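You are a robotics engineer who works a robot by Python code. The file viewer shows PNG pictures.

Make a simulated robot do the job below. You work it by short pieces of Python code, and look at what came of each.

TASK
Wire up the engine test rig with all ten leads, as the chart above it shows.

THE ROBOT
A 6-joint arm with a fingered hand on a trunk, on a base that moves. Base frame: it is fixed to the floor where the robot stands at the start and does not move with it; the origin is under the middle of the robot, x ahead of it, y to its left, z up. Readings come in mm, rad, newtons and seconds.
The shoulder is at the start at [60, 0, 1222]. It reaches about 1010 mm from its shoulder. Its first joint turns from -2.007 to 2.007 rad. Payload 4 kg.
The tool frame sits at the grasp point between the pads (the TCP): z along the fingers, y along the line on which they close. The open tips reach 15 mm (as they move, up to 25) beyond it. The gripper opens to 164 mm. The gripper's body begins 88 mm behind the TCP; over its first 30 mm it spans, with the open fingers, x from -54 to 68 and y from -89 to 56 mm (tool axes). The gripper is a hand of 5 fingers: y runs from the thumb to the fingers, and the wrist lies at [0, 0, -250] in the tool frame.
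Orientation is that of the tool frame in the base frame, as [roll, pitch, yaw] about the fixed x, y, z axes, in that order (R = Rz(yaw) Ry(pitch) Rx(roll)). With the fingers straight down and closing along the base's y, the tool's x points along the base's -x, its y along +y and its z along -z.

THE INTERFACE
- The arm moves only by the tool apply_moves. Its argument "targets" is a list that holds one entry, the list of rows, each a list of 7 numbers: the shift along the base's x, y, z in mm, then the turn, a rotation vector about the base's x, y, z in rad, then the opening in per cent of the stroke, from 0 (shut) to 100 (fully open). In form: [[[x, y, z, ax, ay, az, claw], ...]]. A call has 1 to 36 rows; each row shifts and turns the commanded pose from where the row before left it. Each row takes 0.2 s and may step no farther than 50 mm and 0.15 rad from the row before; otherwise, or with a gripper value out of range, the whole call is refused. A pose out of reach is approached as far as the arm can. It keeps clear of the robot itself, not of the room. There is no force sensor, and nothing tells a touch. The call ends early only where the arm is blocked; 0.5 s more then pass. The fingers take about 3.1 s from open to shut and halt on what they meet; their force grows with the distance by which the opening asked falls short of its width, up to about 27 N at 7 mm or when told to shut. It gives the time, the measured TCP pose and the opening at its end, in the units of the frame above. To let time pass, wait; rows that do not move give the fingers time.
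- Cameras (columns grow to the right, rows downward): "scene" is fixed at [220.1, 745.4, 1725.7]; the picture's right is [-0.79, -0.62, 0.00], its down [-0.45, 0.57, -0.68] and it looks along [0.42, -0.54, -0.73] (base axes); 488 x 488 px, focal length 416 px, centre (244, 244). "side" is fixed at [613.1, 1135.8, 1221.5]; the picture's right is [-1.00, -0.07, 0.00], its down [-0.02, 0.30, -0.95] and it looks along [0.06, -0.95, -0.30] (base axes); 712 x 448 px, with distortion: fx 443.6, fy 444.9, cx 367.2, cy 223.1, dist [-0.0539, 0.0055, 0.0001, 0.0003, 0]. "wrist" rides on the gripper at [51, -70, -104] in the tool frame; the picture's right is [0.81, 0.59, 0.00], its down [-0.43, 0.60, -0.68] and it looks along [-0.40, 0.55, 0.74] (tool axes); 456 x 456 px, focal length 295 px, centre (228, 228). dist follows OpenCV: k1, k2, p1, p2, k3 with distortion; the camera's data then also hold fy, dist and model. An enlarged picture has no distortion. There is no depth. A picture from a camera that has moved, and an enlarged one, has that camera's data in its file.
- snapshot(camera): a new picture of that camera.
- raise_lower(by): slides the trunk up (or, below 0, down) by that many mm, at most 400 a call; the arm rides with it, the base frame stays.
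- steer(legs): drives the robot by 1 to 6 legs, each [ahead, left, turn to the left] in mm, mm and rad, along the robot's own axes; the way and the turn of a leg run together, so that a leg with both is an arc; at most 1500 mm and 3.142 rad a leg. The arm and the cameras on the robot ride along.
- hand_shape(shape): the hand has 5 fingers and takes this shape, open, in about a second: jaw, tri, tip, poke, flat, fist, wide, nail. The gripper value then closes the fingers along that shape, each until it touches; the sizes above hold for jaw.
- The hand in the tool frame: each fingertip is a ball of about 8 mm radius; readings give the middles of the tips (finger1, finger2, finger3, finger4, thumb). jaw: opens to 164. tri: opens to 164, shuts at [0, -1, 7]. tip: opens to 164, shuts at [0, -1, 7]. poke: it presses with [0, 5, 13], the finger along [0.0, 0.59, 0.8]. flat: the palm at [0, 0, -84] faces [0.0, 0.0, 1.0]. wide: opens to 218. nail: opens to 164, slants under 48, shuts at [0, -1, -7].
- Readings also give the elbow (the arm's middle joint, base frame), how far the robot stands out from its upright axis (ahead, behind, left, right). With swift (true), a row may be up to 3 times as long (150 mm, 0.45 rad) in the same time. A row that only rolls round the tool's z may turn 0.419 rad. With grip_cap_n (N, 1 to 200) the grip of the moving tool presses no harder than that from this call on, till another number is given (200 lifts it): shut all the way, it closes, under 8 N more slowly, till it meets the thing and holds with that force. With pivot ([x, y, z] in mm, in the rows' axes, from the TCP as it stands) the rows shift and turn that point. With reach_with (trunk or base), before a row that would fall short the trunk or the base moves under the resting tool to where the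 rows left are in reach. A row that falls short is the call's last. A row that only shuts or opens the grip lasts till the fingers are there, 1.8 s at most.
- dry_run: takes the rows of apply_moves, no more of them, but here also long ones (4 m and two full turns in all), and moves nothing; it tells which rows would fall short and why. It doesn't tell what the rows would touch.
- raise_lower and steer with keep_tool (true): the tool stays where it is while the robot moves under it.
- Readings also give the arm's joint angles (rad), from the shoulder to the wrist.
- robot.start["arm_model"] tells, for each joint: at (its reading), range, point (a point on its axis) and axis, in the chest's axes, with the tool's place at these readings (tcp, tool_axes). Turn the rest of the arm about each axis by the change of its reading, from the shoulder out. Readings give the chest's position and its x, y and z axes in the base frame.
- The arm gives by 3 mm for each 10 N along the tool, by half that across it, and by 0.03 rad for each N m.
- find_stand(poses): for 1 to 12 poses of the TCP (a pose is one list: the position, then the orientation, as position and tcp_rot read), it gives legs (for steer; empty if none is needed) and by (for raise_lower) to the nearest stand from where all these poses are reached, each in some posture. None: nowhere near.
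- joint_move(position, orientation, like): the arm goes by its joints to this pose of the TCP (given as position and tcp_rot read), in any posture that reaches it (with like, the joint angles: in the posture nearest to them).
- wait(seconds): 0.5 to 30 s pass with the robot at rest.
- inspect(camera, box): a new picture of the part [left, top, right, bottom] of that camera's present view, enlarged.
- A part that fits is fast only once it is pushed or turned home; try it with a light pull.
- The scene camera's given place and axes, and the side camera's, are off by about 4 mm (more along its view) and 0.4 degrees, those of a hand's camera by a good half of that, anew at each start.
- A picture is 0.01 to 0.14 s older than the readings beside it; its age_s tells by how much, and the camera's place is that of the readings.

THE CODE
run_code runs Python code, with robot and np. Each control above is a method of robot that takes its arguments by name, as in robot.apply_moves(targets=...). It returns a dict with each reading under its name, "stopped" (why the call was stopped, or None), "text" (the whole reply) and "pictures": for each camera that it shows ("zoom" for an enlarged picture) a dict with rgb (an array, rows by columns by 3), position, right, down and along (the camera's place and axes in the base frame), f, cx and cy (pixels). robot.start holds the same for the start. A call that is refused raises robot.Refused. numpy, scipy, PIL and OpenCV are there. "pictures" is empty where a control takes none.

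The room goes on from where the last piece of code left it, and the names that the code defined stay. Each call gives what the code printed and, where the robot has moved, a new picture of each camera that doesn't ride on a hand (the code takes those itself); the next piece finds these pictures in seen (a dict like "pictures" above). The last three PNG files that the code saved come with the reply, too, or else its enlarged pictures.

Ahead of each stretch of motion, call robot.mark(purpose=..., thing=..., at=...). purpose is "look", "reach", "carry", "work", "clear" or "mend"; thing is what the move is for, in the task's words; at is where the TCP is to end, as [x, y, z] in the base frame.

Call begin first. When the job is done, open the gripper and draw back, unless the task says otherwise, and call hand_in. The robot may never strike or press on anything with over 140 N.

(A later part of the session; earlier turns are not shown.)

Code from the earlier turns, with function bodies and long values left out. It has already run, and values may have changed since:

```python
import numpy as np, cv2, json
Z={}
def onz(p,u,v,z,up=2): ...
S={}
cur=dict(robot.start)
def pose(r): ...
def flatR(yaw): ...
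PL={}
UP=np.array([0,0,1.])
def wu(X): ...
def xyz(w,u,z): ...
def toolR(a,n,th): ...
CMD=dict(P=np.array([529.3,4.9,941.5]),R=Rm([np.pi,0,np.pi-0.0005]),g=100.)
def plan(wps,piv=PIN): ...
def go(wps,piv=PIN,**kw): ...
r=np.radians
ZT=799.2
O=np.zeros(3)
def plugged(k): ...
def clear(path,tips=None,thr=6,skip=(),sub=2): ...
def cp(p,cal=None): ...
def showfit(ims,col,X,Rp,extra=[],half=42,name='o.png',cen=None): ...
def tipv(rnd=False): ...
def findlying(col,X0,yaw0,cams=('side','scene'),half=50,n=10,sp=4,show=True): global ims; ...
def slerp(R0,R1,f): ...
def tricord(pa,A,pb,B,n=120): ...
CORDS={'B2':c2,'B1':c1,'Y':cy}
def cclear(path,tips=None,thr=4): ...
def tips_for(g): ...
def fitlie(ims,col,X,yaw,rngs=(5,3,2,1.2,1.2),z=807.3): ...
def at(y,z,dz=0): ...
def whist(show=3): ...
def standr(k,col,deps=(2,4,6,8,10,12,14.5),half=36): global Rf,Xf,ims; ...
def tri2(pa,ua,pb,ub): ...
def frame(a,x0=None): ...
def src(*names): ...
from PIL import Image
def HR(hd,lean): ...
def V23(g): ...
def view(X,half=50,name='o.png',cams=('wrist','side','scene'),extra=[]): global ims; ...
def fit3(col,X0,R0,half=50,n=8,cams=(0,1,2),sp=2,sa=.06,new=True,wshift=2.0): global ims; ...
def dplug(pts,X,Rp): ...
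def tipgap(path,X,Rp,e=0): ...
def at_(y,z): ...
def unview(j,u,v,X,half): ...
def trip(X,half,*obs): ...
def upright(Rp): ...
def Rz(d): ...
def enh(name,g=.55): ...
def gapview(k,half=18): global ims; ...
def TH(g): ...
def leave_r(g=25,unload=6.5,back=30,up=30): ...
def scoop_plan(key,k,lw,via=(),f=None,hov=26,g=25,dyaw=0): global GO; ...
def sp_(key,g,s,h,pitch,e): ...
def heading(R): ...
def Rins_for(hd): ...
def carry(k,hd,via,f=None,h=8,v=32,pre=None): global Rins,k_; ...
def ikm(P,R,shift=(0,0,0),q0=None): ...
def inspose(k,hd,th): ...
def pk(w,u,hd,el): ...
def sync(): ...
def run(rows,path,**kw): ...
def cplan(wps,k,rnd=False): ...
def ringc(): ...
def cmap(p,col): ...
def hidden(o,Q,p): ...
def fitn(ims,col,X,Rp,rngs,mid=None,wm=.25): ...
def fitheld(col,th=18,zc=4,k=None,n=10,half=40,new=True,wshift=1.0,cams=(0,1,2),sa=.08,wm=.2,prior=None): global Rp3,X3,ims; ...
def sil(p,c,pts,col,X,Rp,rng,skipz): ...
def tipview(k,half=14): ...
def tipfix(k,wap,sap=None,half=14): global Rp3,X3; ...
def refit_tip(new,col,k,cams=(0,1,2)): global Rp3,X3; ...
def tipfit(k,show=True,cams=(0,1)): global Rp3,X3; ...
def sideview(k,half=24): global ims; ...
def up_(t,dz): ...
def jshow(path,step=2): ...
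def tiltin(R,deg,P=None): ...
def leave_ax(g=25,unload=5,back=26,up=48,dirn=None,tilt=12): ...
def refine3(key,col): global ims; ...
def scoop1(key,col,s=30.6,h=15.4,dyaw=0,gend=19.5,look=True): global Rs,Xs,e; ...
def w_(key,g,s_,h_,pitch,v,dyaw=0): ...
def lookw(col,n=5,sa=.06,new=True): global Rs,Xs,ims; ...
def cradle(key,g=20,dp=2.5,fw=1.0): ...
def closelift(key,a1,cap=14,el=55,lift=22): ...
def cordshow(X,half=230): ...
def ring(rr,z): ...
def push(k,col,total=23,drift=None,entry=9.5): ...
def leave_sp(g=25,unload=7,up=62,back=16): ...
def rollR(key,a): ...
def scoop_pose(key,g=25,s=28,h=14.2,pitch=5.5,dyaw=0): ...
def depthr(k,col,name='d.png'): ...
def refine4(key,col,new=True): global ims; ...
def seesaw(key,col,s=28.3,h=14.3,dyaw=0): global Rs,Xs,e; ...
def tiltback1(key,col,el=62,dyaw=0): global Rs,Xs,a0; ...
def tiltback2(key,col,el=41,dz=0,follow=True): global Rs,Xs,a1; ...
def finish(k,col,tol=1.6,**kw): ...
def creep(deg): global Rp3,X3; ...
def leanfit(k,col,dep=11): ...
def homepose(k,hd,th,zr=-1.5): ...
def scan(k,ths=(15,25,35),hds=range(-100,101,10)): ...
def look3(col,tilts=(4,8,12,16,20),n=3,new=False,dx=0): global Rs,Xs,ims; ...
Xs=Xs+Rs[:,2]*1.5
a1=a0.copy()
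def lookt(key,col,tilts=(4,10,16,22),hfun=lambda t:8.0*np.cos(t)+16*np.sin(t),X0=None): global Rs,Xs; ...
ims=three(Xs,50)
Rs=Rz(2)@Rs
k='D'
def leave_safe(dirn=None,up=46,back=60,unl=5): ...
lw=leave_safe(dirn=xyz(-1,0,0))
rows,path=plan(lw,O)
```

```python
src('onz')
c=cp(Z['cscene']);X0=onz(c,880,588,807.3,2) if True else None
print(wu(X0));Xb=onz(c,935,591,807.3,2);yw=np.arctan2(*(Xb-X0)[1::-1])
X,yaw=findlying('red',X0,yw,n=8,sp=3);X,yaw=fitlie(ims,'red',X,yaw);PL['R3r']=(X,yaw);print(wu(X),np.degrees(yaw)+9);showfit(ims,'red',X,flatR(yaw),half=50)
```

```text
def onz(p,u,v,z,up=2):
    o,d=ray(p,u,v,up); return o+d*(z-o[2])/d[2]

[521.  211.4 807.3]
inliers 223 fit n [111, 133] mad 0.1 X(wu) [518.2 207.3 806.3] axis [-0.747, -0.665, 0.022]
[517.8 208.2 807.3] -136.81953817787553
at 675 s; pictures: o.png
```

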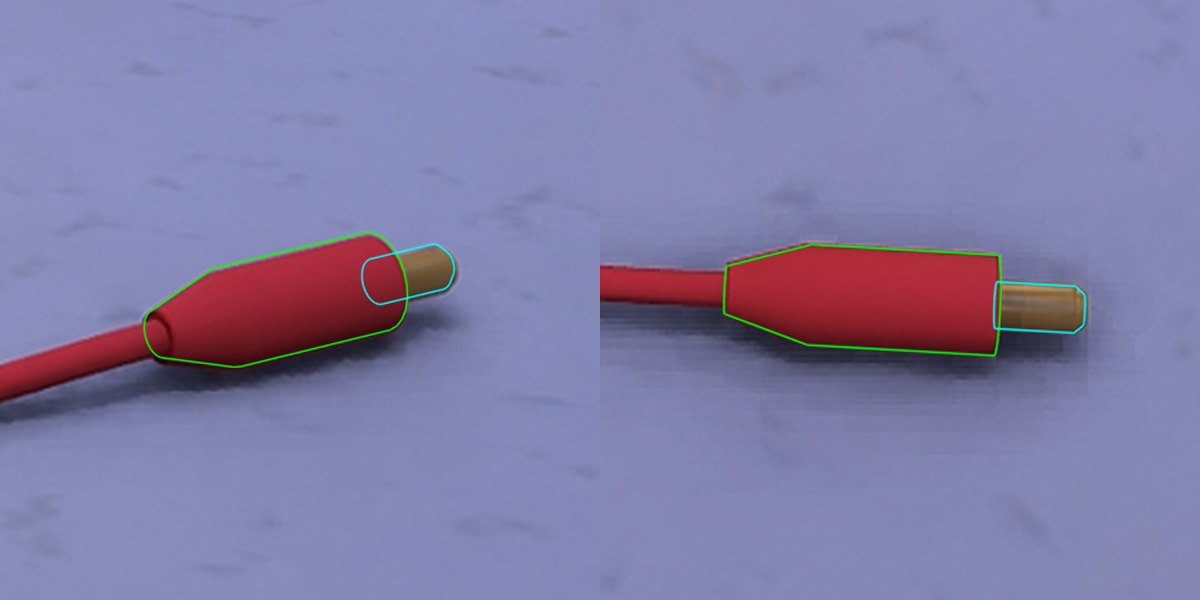

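```python
X,yaw=PL['R3r'];a_=flatR(yaw)[:,2]
for el in(84,62,48,41,36,32):
    R_=toolR(a_,-UP,r(el));Q=X-a_*14;Q[2]=ZT+13.5;P_=Q-R_@V23(20);print(el,ikm(P_,R_),clear([(P_,R_,20)],None,6,skip=('table',)),cclear([(P_,R_,20)]))
Pp,Rt=scoop_pose('R3r');R0=CMD['R'].copy()
rows,path=plan([(xyz(590,500,945),slerp(R0,Rt,.25),25,40),(xyz(525,300,925),slerp(R0,Rt,.8),25,44),(Pp+[0,0,52],Rt,25,36),(Pp+[0,0,22],Rt,25,16)],O)
print(len(rows),clear(path,None,6),cclear(path),robot.dry_run(targets=[rows])['text'][:30]);jshow(path)
for th in(34,28,22,17):
    print(th,[(hd,round(float(ikm(*inspose('S2',hd,th))[0]),0)) for hd in(10,20,30,40)],[(hd,round(float(ikm(*inspose('S4',hd,th))[0]),0)) for hd in(10,20,30,40)])
```

```text
84 (np.float64(19.461155441062886), array([ 20.,  33., 128., -12.,  23., -43.])) {} {}
62 (np.float64(31.797285925458727), array([ 10.,  41., 115., -26.,  47., -22.])) {} {}
48 (np.float64(18.134718938370366), array([  6.,  49., 106., -29.,  63., -18.])) {} {}
41 (np.float64(10.54037311045885), array([  4.,  54., 101., -30.,  70., -17.])) {} {}
36 (np.float64(5.175744536759911), array([  3.,  57.,  97., -30.,  76., -16.])) {} {}
32 (np.float64(0.9196247225281545), array([  2.,  60.,  94., -31.,  80., -16.])) {} {}
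14 {} {} every row is in reach
fingerti
max step 6.0 at 3 J5 [25.0, 24.0, 26.0, 29.0, 32.0, 30.0, 27.0] J4 [-2.0, -0.0, 2.0, 2.0, -2.0, -6.0, -9.0] J6 end -44.0 J3 max 132.0
34 [(10, 57.0), (20, 53.0), (30, 46.0), (40, 38.0)] [(10, 50.0), (20, 43.0), (30, 35.0), (40, 25.0)]
28 [(10, 46.0), (20, 44.0), (30, 39.0), (40, 32.0)] [(10, 41.0), (20, 35.0), (30, 28.0), (40, 19.0)]
22 [(10, 35.0), (20, 33.0), (30, 29.0), (40, 24.0)] [(10, 30.0), (20, 26.0), (30, 19.0), (40, 7.0)]
17 [(10, 25.0), (20, 23.0), (30, 20.0), (40, 15.0)] [(10, 19.0), (20, 14.0), (30, -99.0), (40, -99.0)]
at 675 s; pictures: scene, side
```

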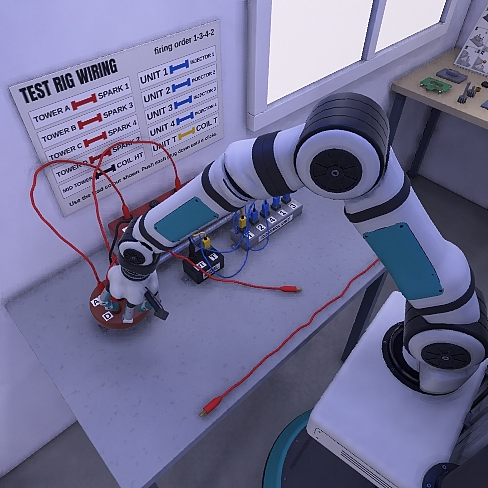

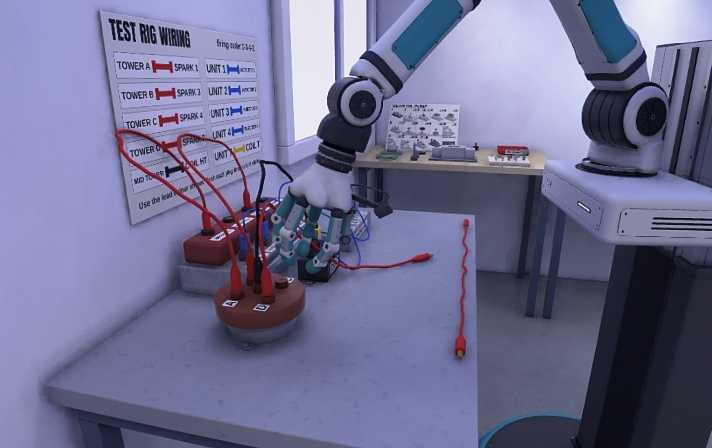

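```python
robot.mark(purpose='reach',thing='red lead plug',at=Pp.round(0).tolist())
run(rows,path);depthr('M','black',None);depthr('D','red');refine4('R3r','red')
```

```text
t 679.2 err [-0.5  1.9  0.9] [0.2, -0.1, 0.04] w 41.2
M [87, 0, 104, 0] tip-socket (w,u,z) [ -0.5   0.3 -14.3] lean w,u deg [-0.9  0.1] 
D [86, 0, 72, 0] tip-socket (w,u,z) [ -0.7   0.6 -14.2] lean w,u deg [-2.2  0.7] 
128 moved [-1.1 -0.   0. ] -0.5
at 679 s; pictures: scene, side, d.png, o.png
```

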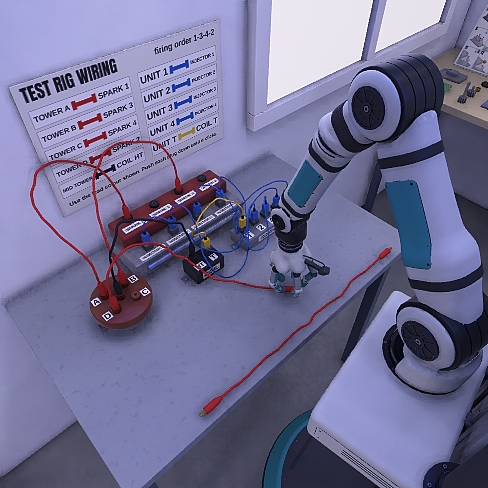

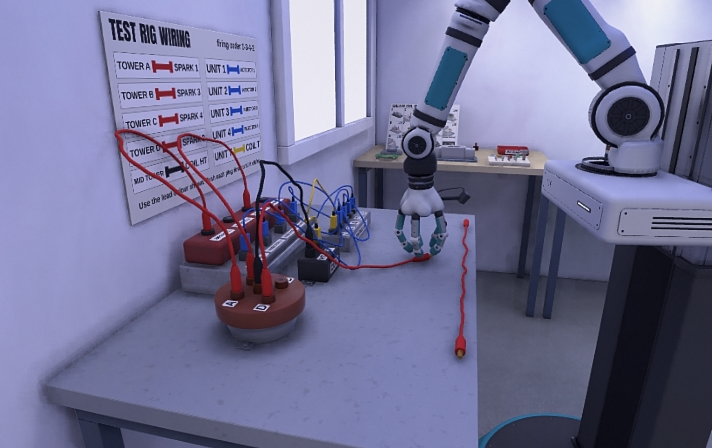

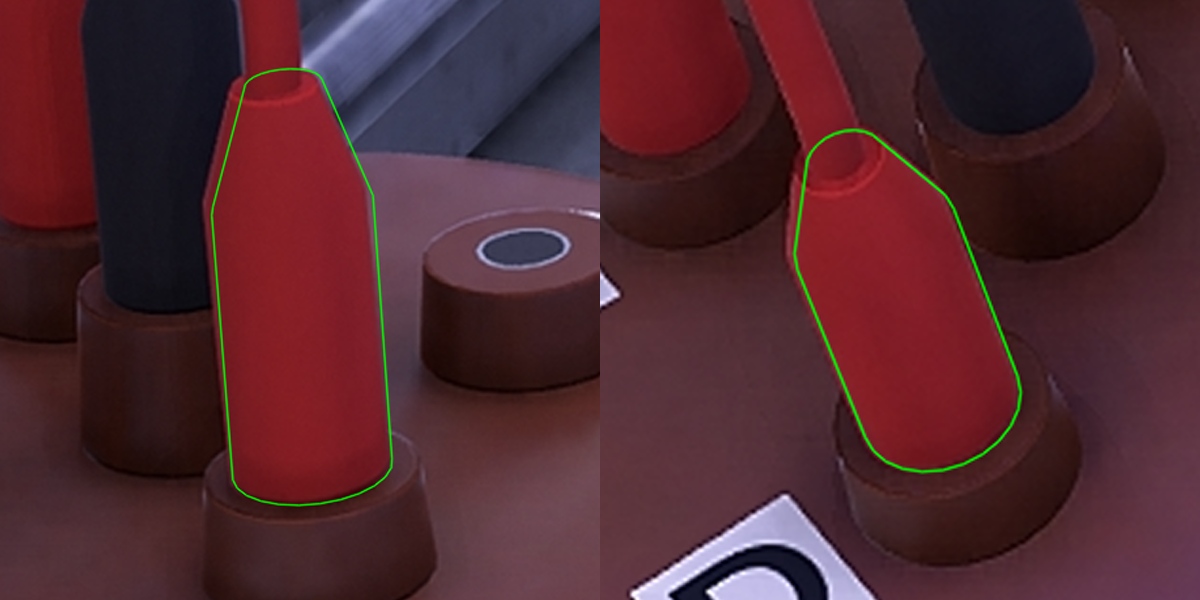

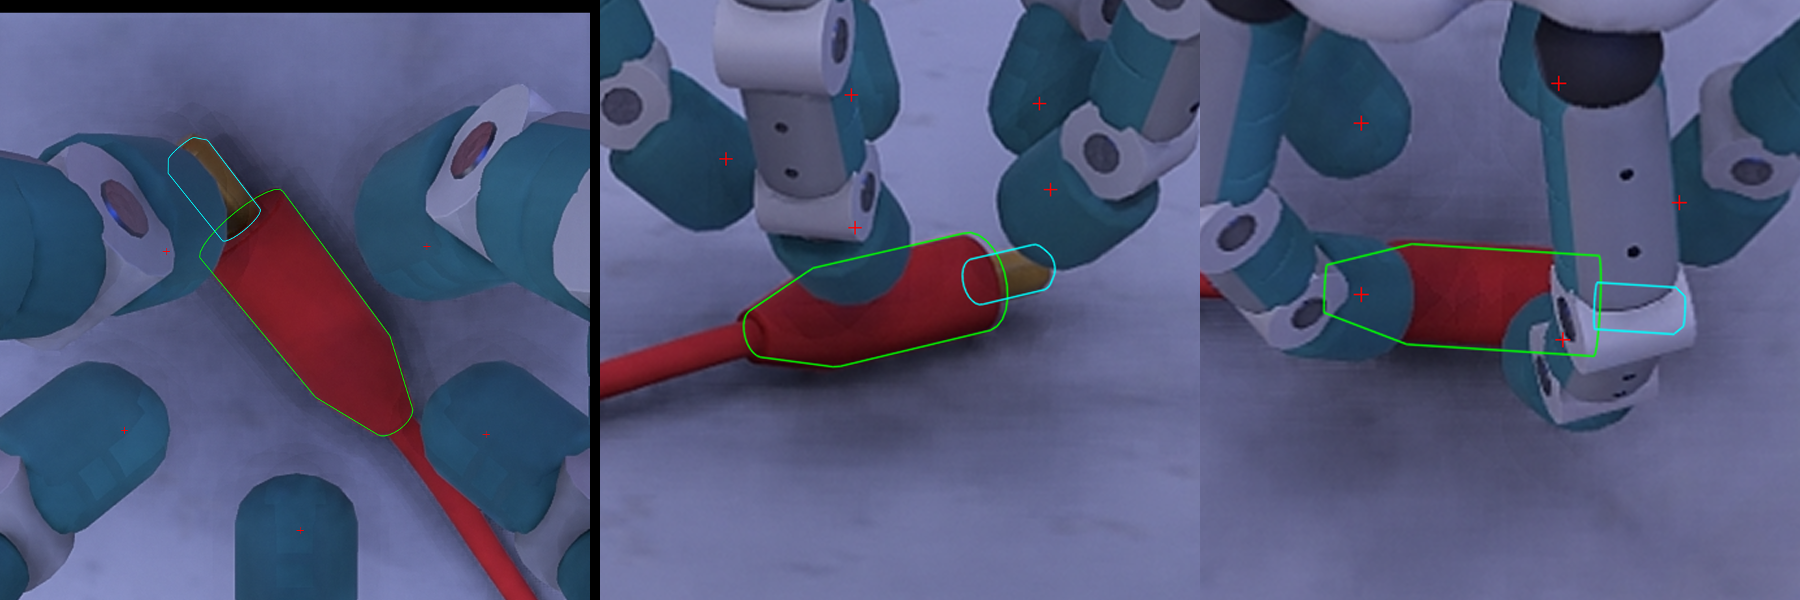

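```python
seesaw('R3r','red',s=29)
```

```text
t 680.9 err [-0.8  3.3  1.6] [0.3, -0.04, -0.07] w 41.9
[39, 0, 84, 0] hand offset [-1.7 -0.8  0. ] tilt 16.4 h 11.6 theta 68.3 skew 0.8 tips in plug [[29.7, -4.0, 5.8], [20.7, 8.2, -24.3], [-14.4, 7.9, -24.9], [-23.6, -3.5, 5.4], [2.8, -11.0, 23.0]] tips h [14.1, 10.8, 10.9, 13.3, 15.7]
at 681 s; pictures: scene, side, o.png
```

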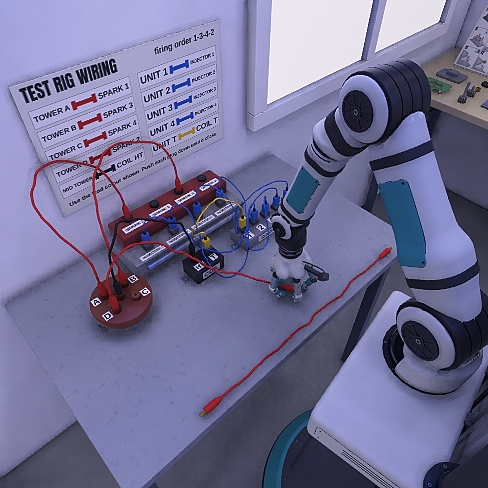

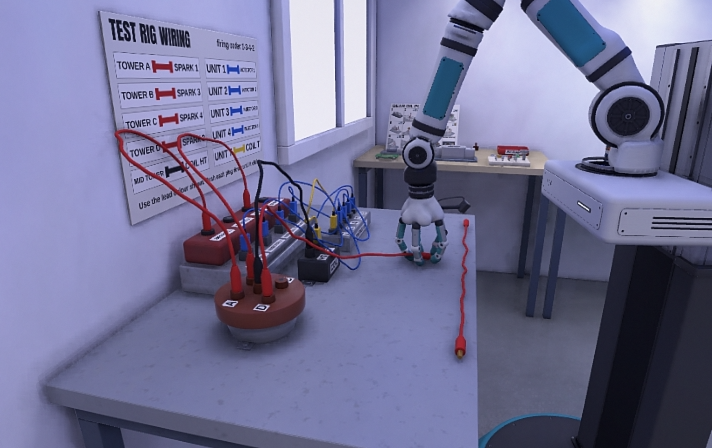

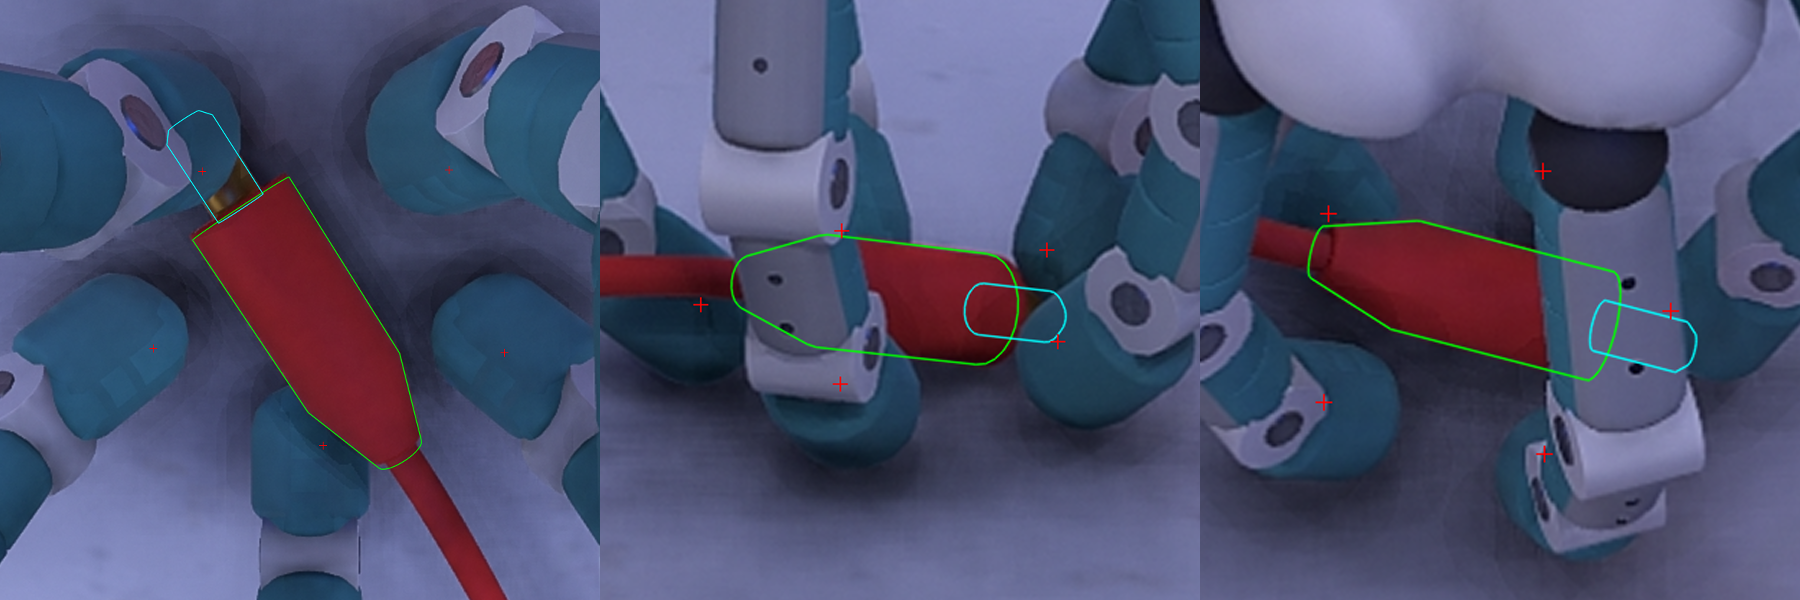

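```python
go(cradle('R3r',fw=1.0),O,grip_cap_n=8);print(cur['fingertips']);lookw('red');Image.open('o.png').save('a.png')
t=np.array(cur['fingertips']);P,R=pose(cur);y23=[(Rs.T@(P+R@q-Xs)) for q in t[1:3]]
if abs(t[1,0]-t[2,0])<27 and -np.degrees(np.arcsin(Rs[2,2]))>14: tiltback1('R3r','red',dyaw=0)
```

```text
t 682.4 err [0.1 2.8 0.6] [0.37, -0.24, -0.07] w 33.5
[[15.7, -5.5, 2.6], [11.2, 15.8, 3.8], [-10.5, 15.7, 4.4], [-15.9, -5.0, 2.2], [0.3, -20.0, 4.6]]
[21, 0, 58, 0] hand offset [-0.7  0.5  0. ] tilt 28.9 h 17.5 theta 53.5 skew -0.9 tips in plug [[16.7, -3.5, 8.9], [11.9, 10.1, -7.4], [-9.8, 10.5, -6.7], [-14.9, -3.6, 8.7], [1.5, -10.6, 22.0]] tips h [16.2, 12.2, 11.5, 16.4, 16.1]
t 683.7 err [-0.4  3.3  0.8] [-0.19, -0.13, 0.28] w 31.5
[[22.6, -6.5, 5.9], [13.2, 18.1, 5.8], [-13.6, 18.0, 5.8], [-20.8, -7.6, 6.1], [-0.3, -23.1, 7.6]]
[50, 0, 42, 17] hand offset [-1.   1.1  0. ] tilt 3.5 h 20.4 theta 58.5 skew 3.0 tips in plug [[21.2, -4.5, 10.7], [12.9, 8.2, -10.8], [-13.8, 8.2, -12.1], [-22.2, -5.0, 9.5], [-2.4, -11.8, 24.5]] tips h [24.3, 12.8, 13.0, 24.8, 30.6]
at 684 s; pictures: scene, side, a.png, o.png
```

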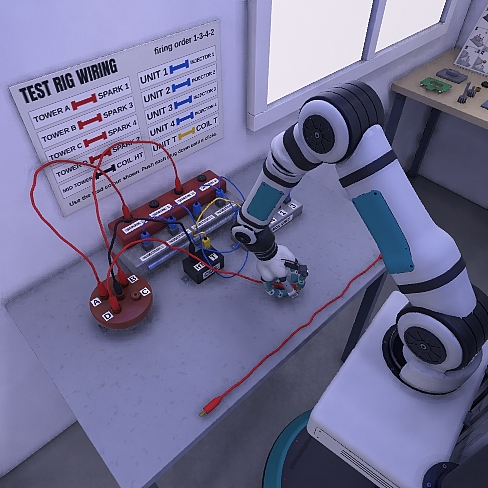

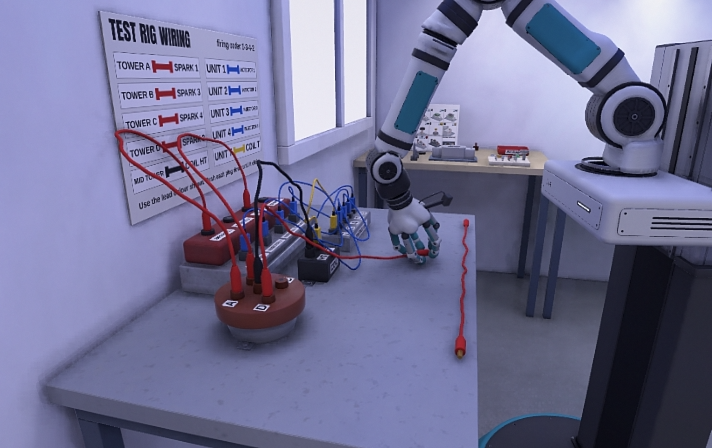

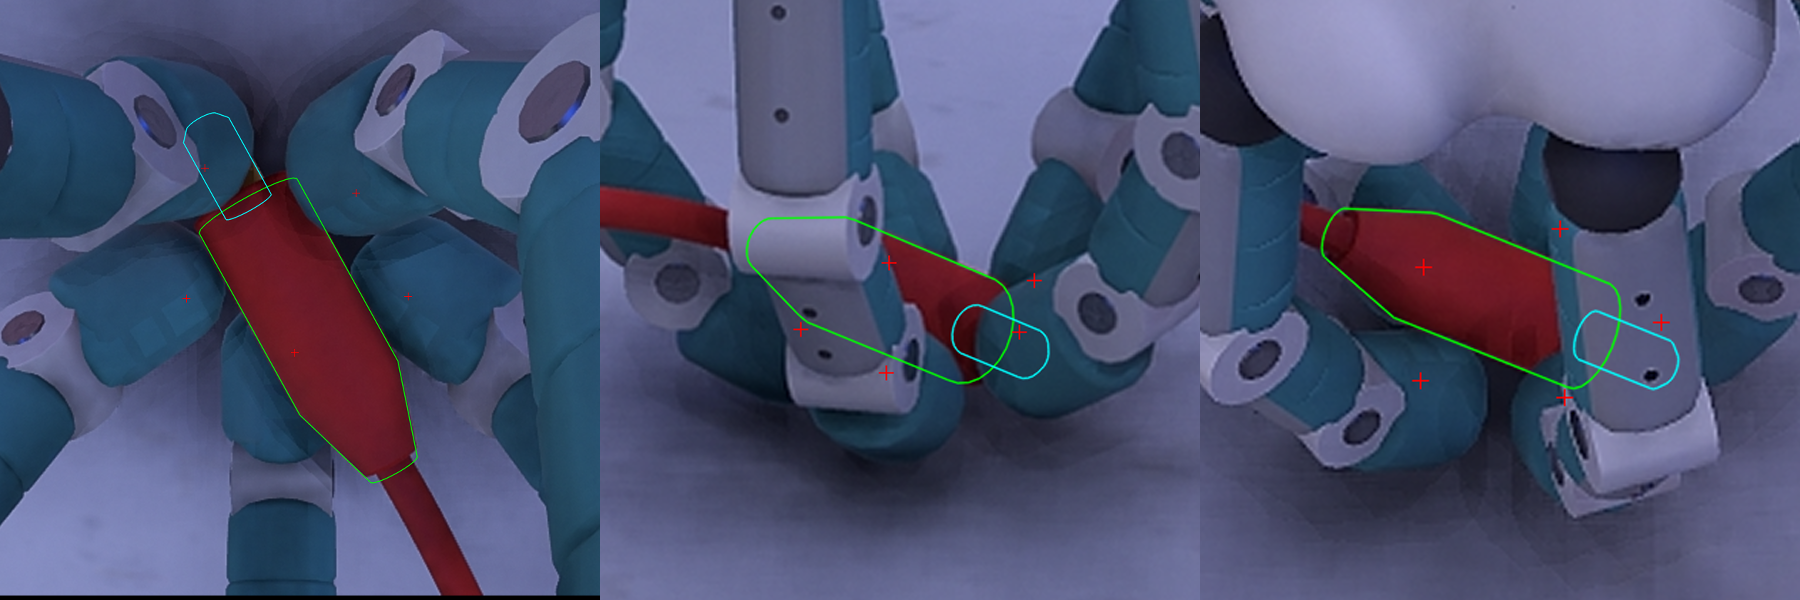

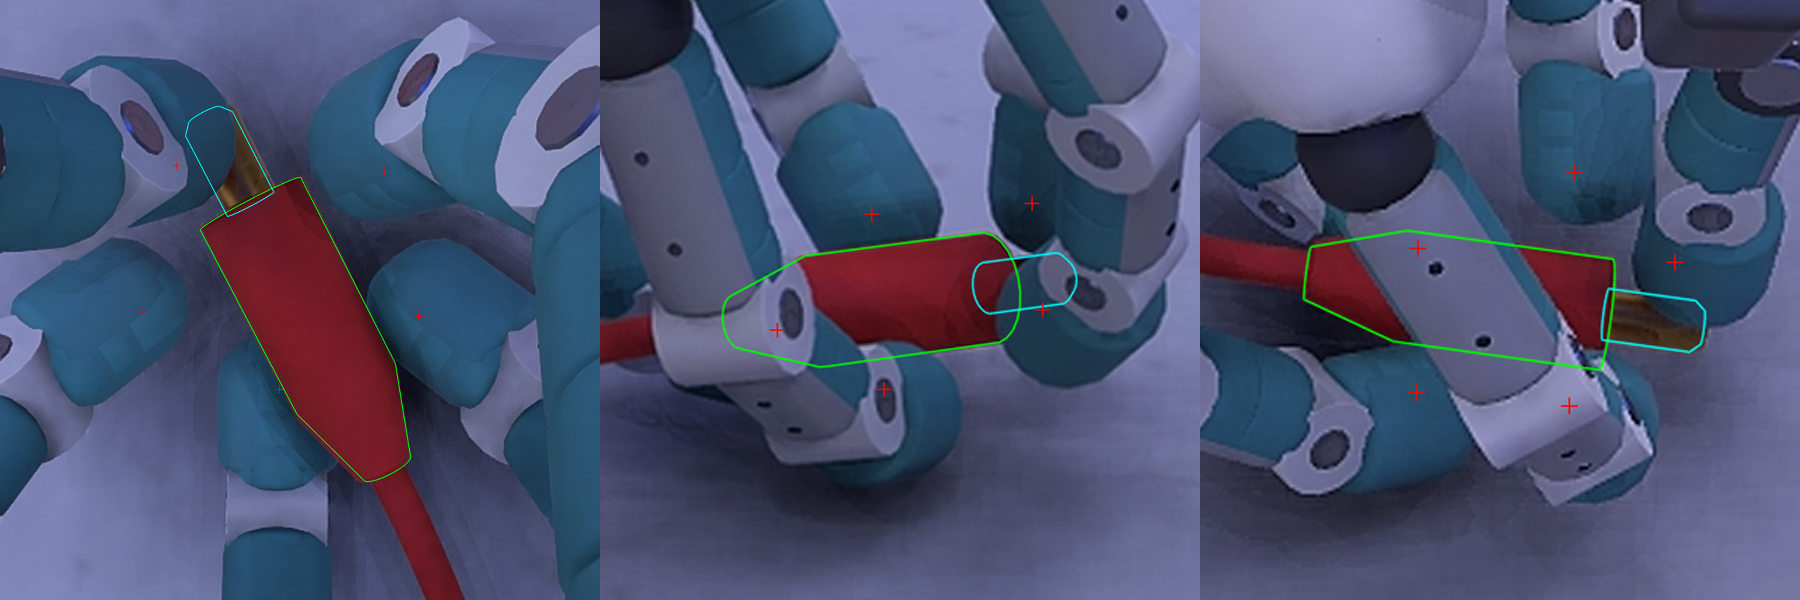

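```python
tiltback2('R3r','red',el=39,dz=-.7)
```

```text
{} {} {}
t 684.9 err [0.  3.8 1.4] [0.2, 0.22, 0.04] w 32.3
[62, 0, 55, 49] hand offset [-1.1  1.1  0. ] tilt -5.1 h 17.4 theta 44.1 skew 5.3 tips in plug [[22.3, -14.9, 7.7], [14.8, 5.6, -12.1], [-13.8, 6.0, -15.4], [-24.3, -14.3, 3.2], [-2.9, -27.3, 17.8]] tips h [32.9, 10.7, 10.1, 32.0, 46.2]
at 685 s; pictures: scene, side, o.png
```

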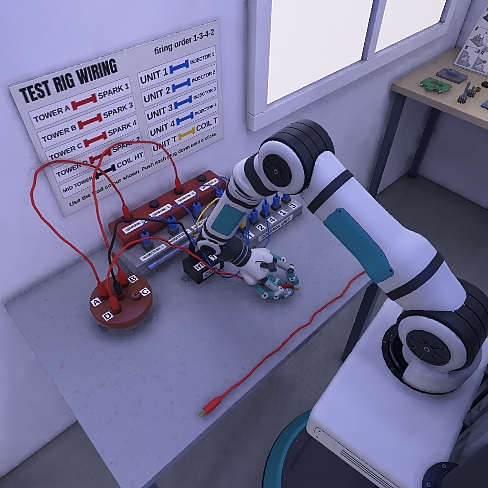

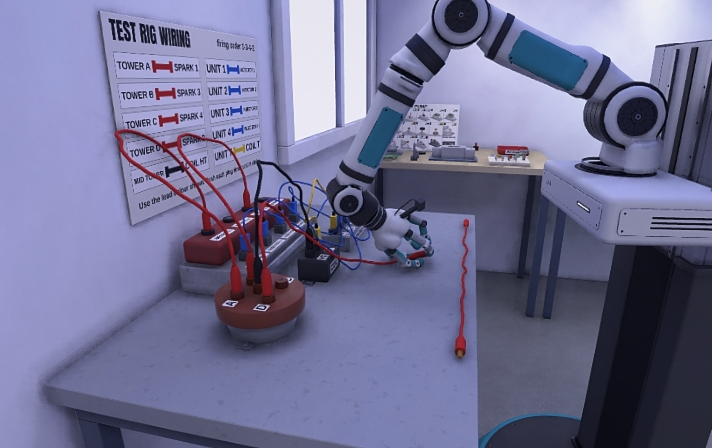

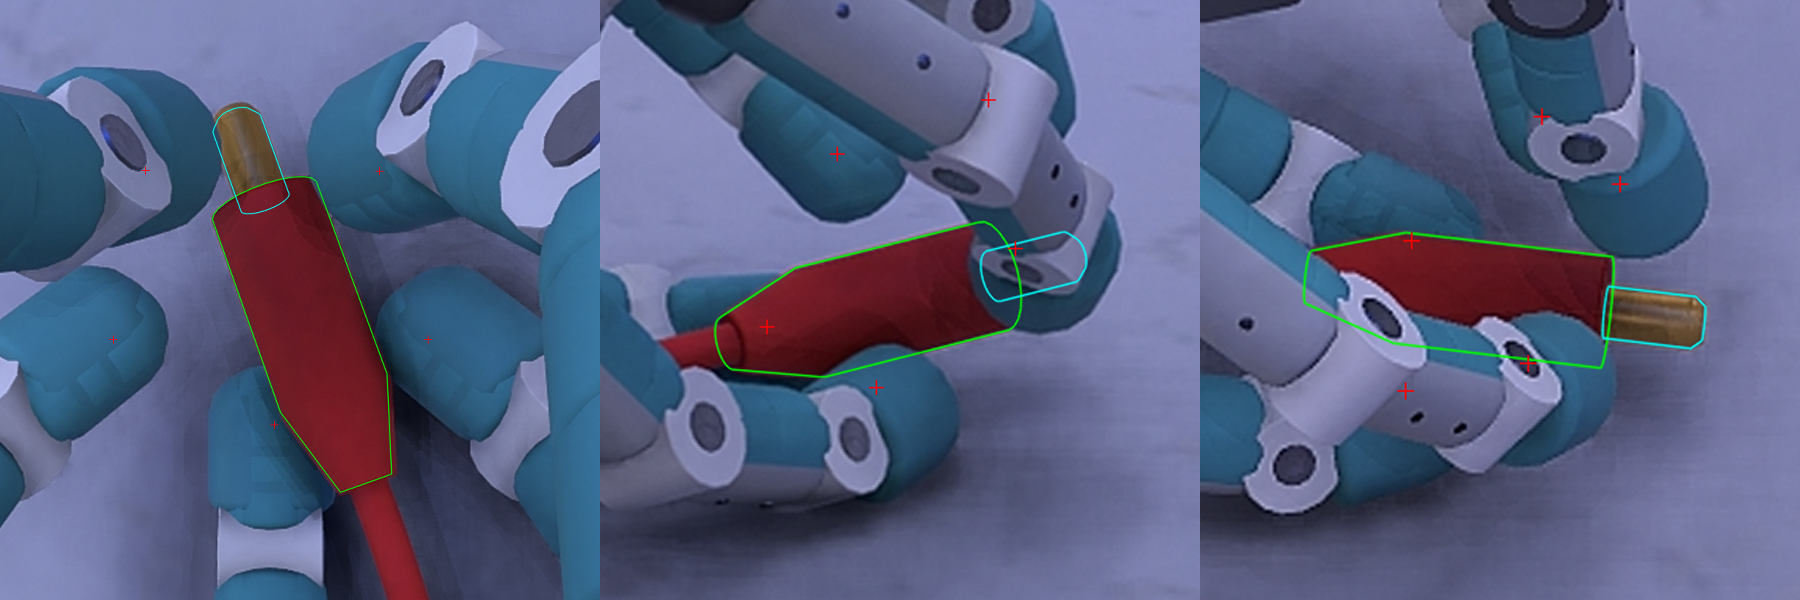

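```python
closelift('R3r',a1,el=56,lift=30);fitheld('red',28,4,wshift=1,n=10,sa=.15);cordshow(xyz(810,460,980),215)
```

```text
t 686.3 err [-0.3  2.8  0.3] [0.29, 0.07, 0.04] w 18.1
[[10.4, -5.6, 4.6], [10.7, 13.4, 5.4], [-11.9, 12.6, 4.9], [-10.1, -4.2, 4.9], [-0.1, -10.1, 4.1]]
t 687.4 err [-1.   2.8  2. ] [0.09, -0.27, 0.32] w 18.1
[[10.4, -5.6, 4.6], [10.7, 13.4, 5.4], [-10.6, 12.6, 5.2], [-10.3, -3.5, 3.8], [-0.1, -10.1, 4.1]]
[25, 26, 43, 28, 15, 39] [504.5 200.7 838.3] [-39.5 -30.8] | [27, 25, 43, 25, 16, 39] [504.5 200.7 838.3] [-39.5 -30.8] | [25, 25, 43, 27, 14, 39] [504.5 200.7 838.3] [-39.5 -30.8] | 
theta 27.2 skew 2.1 tips in plug [[11.4, -10.9, -1.9], [12.0, 6.3, -9.9], [-9.3, 5.5, -10.5], [-9.2, -9.4, -4.3], [0.9, -15.2, -0.7]]
at 687 s; pictures: scene, side, o.png, cside.png, cscene.png
```

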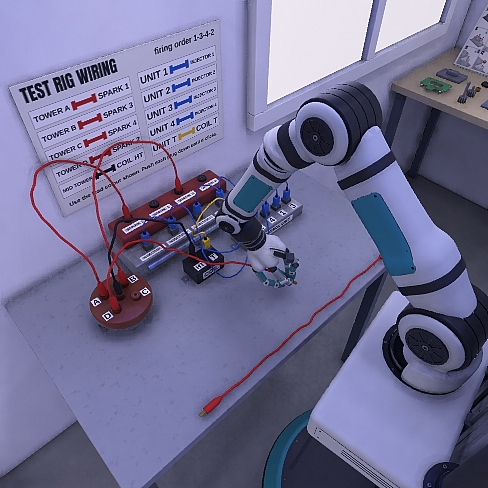

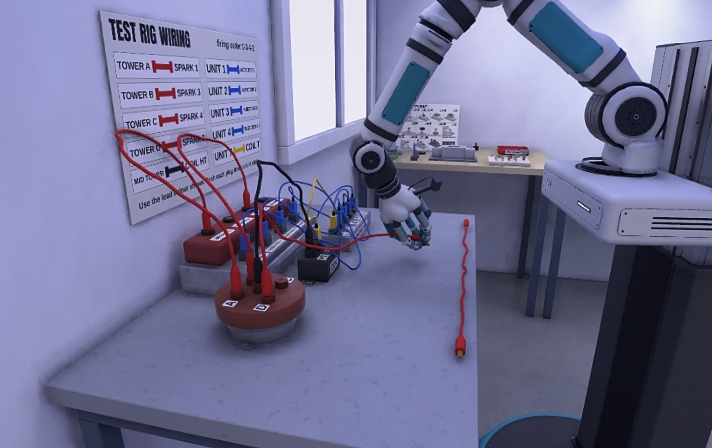

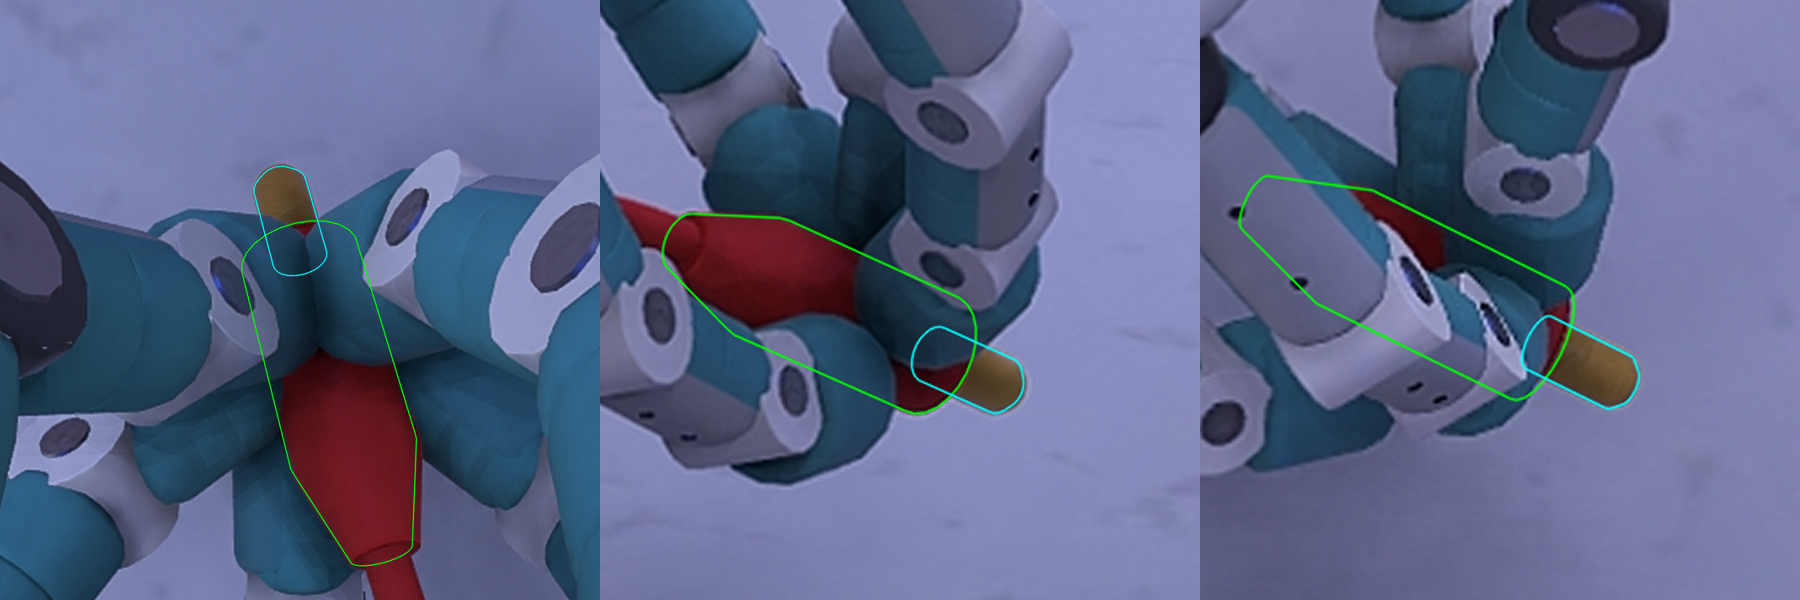

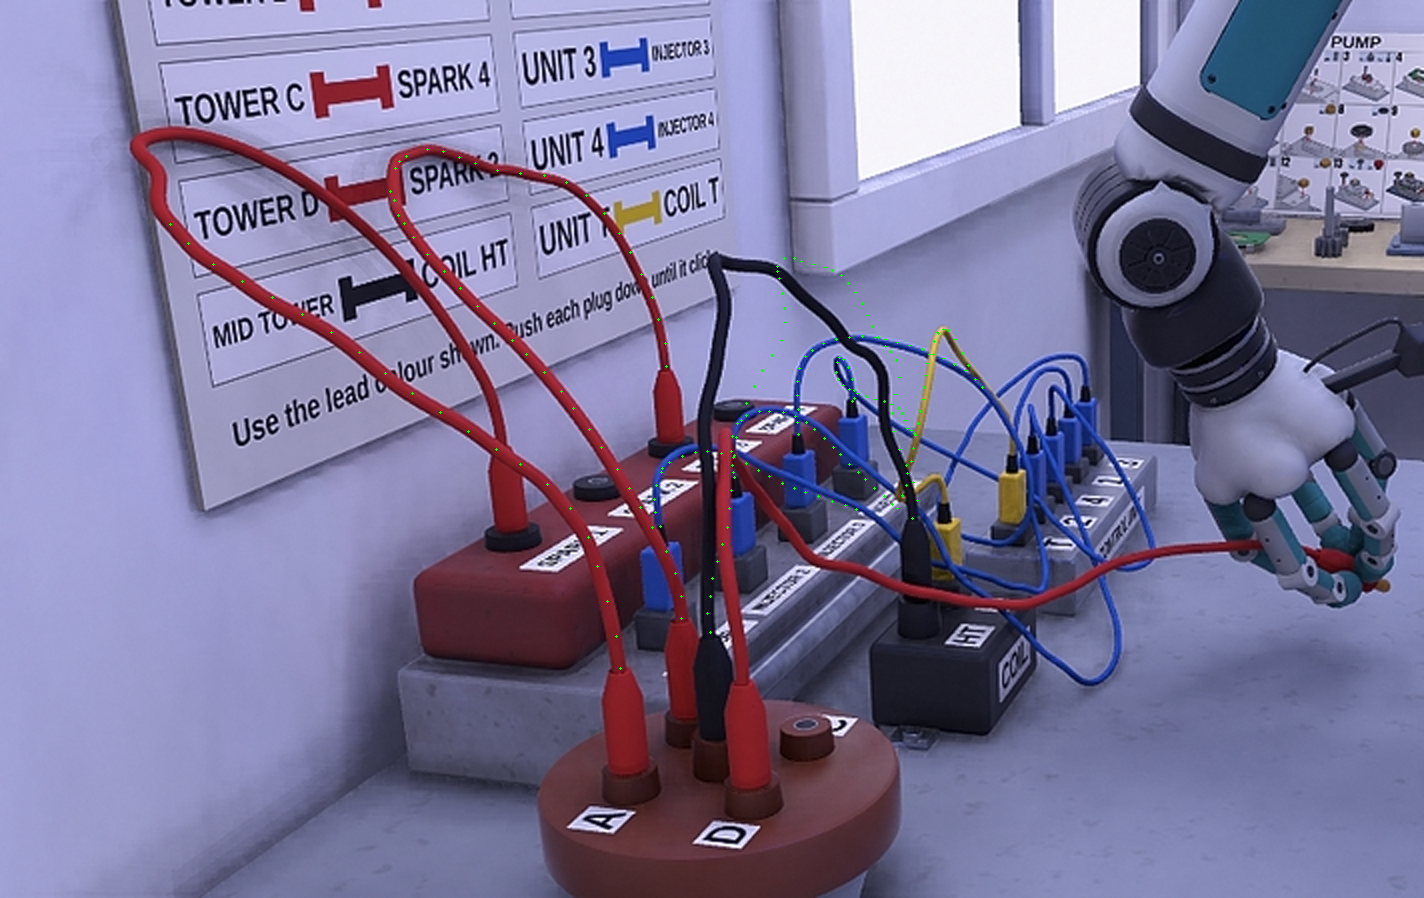

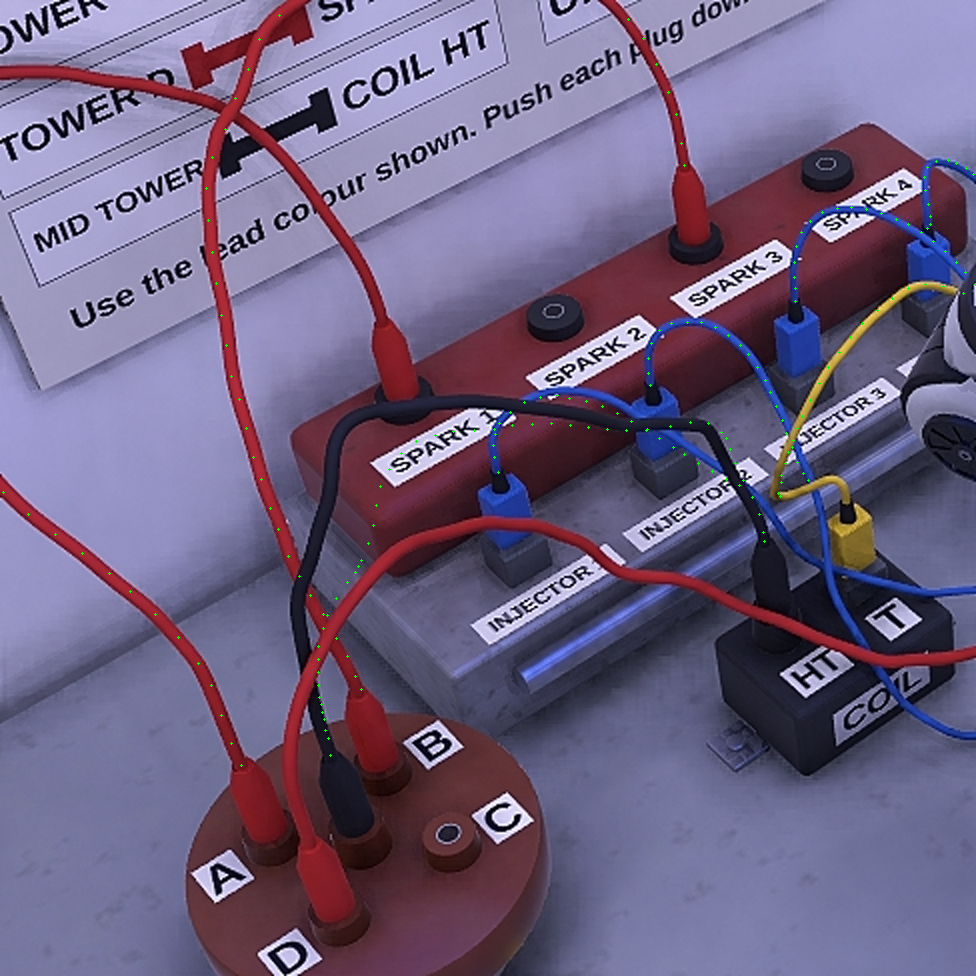

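```python
CORDS['K']=tricord(Z['cside'],[(710,635),(708,540),(706,420),(720,350),(724,295),(714,260),(745,265),(780,272),(820,308),(850,342),(875,355),(885,410),(905,475),(913,520)],Z['cscene'],[(330,755),(310,690),(298,600),(322,520),(335,440),(365,412),(430,402),(520,405),(580,415),(640,425),(710,428),(735,480),(758,515),(765,540)])
print(np.array([wu(x) for x in CORDS['K'][::12]]).round(0).tolist())
k='S2';R0=CMD['R'].copy();Rins=Rins_for(28)
wps=[(xyz(520,215,920),slerp(R0,Rins,.25),None,30),(xyz(560,225,1030),slerp(R0,Rins,.55),None,40),(xyz(660,240,1130),slerp(R0,Rins,.85),None,42),(xyz(800,275,1140),Rins,None,42),(xyz(905,320,1050),Rins,None,38),(S[k]+[0,0,50],Rins,None,26),(S[k]+[0,0,13],Rins,None,14)]
rows,path=cplan(wps,k,True);jshow(path)
n4=len(plan(wps[:4],tipv(True))[0]);print(n4)
```

```text
[[765.0, 578.0, 934.0], [763.0, 578.0, 968.0], [763.0, 576.0, 1001.0], [762.0, 570.0, 1031.0], [761.0, 554.0, 1059.0], [770.0, 538.0, 1084.0], [778.0, 504.0, 1082.0], [767.0, 474.0, 1072.0], [764.0, 441.0, 1047.0], [756.0, 407.0, 1022.0], [762.0, 369.0, 982.0], [755.0, 361.0, 940.0]]
25 rows; path {} {} | home {'sS2/f5.7': (5.8, 0)}
max step 6.0 at 2 J5 [57.0, 54.0, 54.0, 54.0, 54.0, 53.0, 51.0, 49.0, 47.0, 46.0, 45.0, 44.0, 42.0] J4 [-22.0, -16.0, -8.0, 1.0, 8.0, 13.0, 16.0, 17.0, 16.0, 16.0, 15.0, 15.0, 16.0] J6 end -38.0 J3 max 120.0
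14
at 687 s; pictures: scene, side
```

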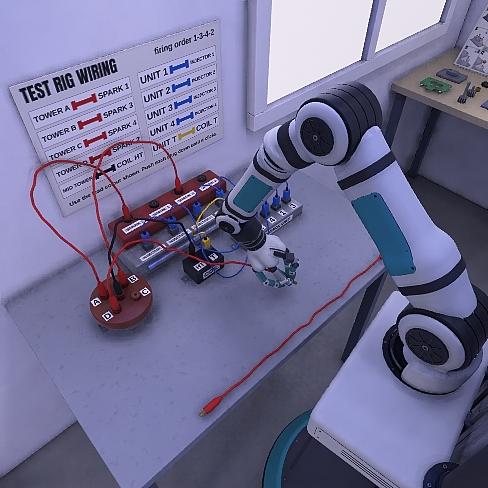

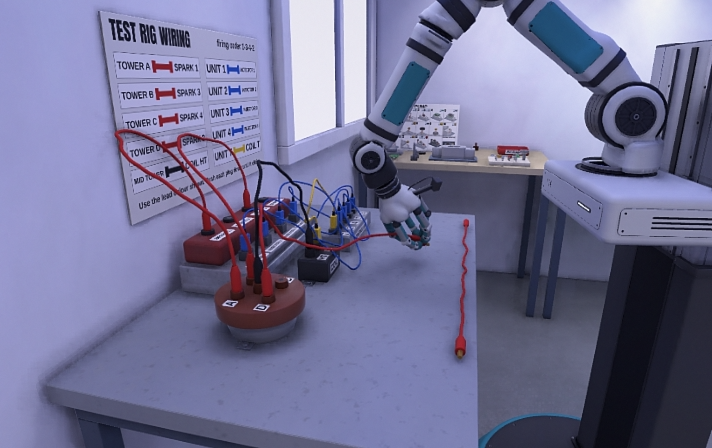

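```python
run(rows[:n4],path[:n4]);print(cur['fingertips']);fitheld('red',prior=True,wshift=1,n=6)
cordshow(xyz(820,450,1060),240)
```

```text
t 690.7 err [-0.7  4.   0.4] [-0.19, 0.03, 0.08] w 18.5
[[12.0, -4.2, 5.7], [10.9, 14.0, 5.3], [-10.6, 12.6, 5.2], [-10.8, -4.0, 4.0], [-0.2, -10.1, 3.3]]
[33, 22, 64, 37, 18, 17] [ 802.1  275.9 1140.5] [4.7 0.9] | [35, 21, 67, 38, 18, 13] [ 802.1  275.9 1140.5] [4.7 0.8] | [34, 22, 65, 38, 18, 13] [ 802.1  275.9 1140.5] [4.7 0.8] | 
theta 22.2 skew 0.7 tips in plug [[13.5, -6.9, -1.0], [12.5, 9.8, -8.2], [-9.0, 8.5, -8.1], [-9.2, -7.4, -2.9], [1.3, -13.3, -1.1]]
at 692 s; pictures: scene, side, o.png, cside.png, cscene.png
```

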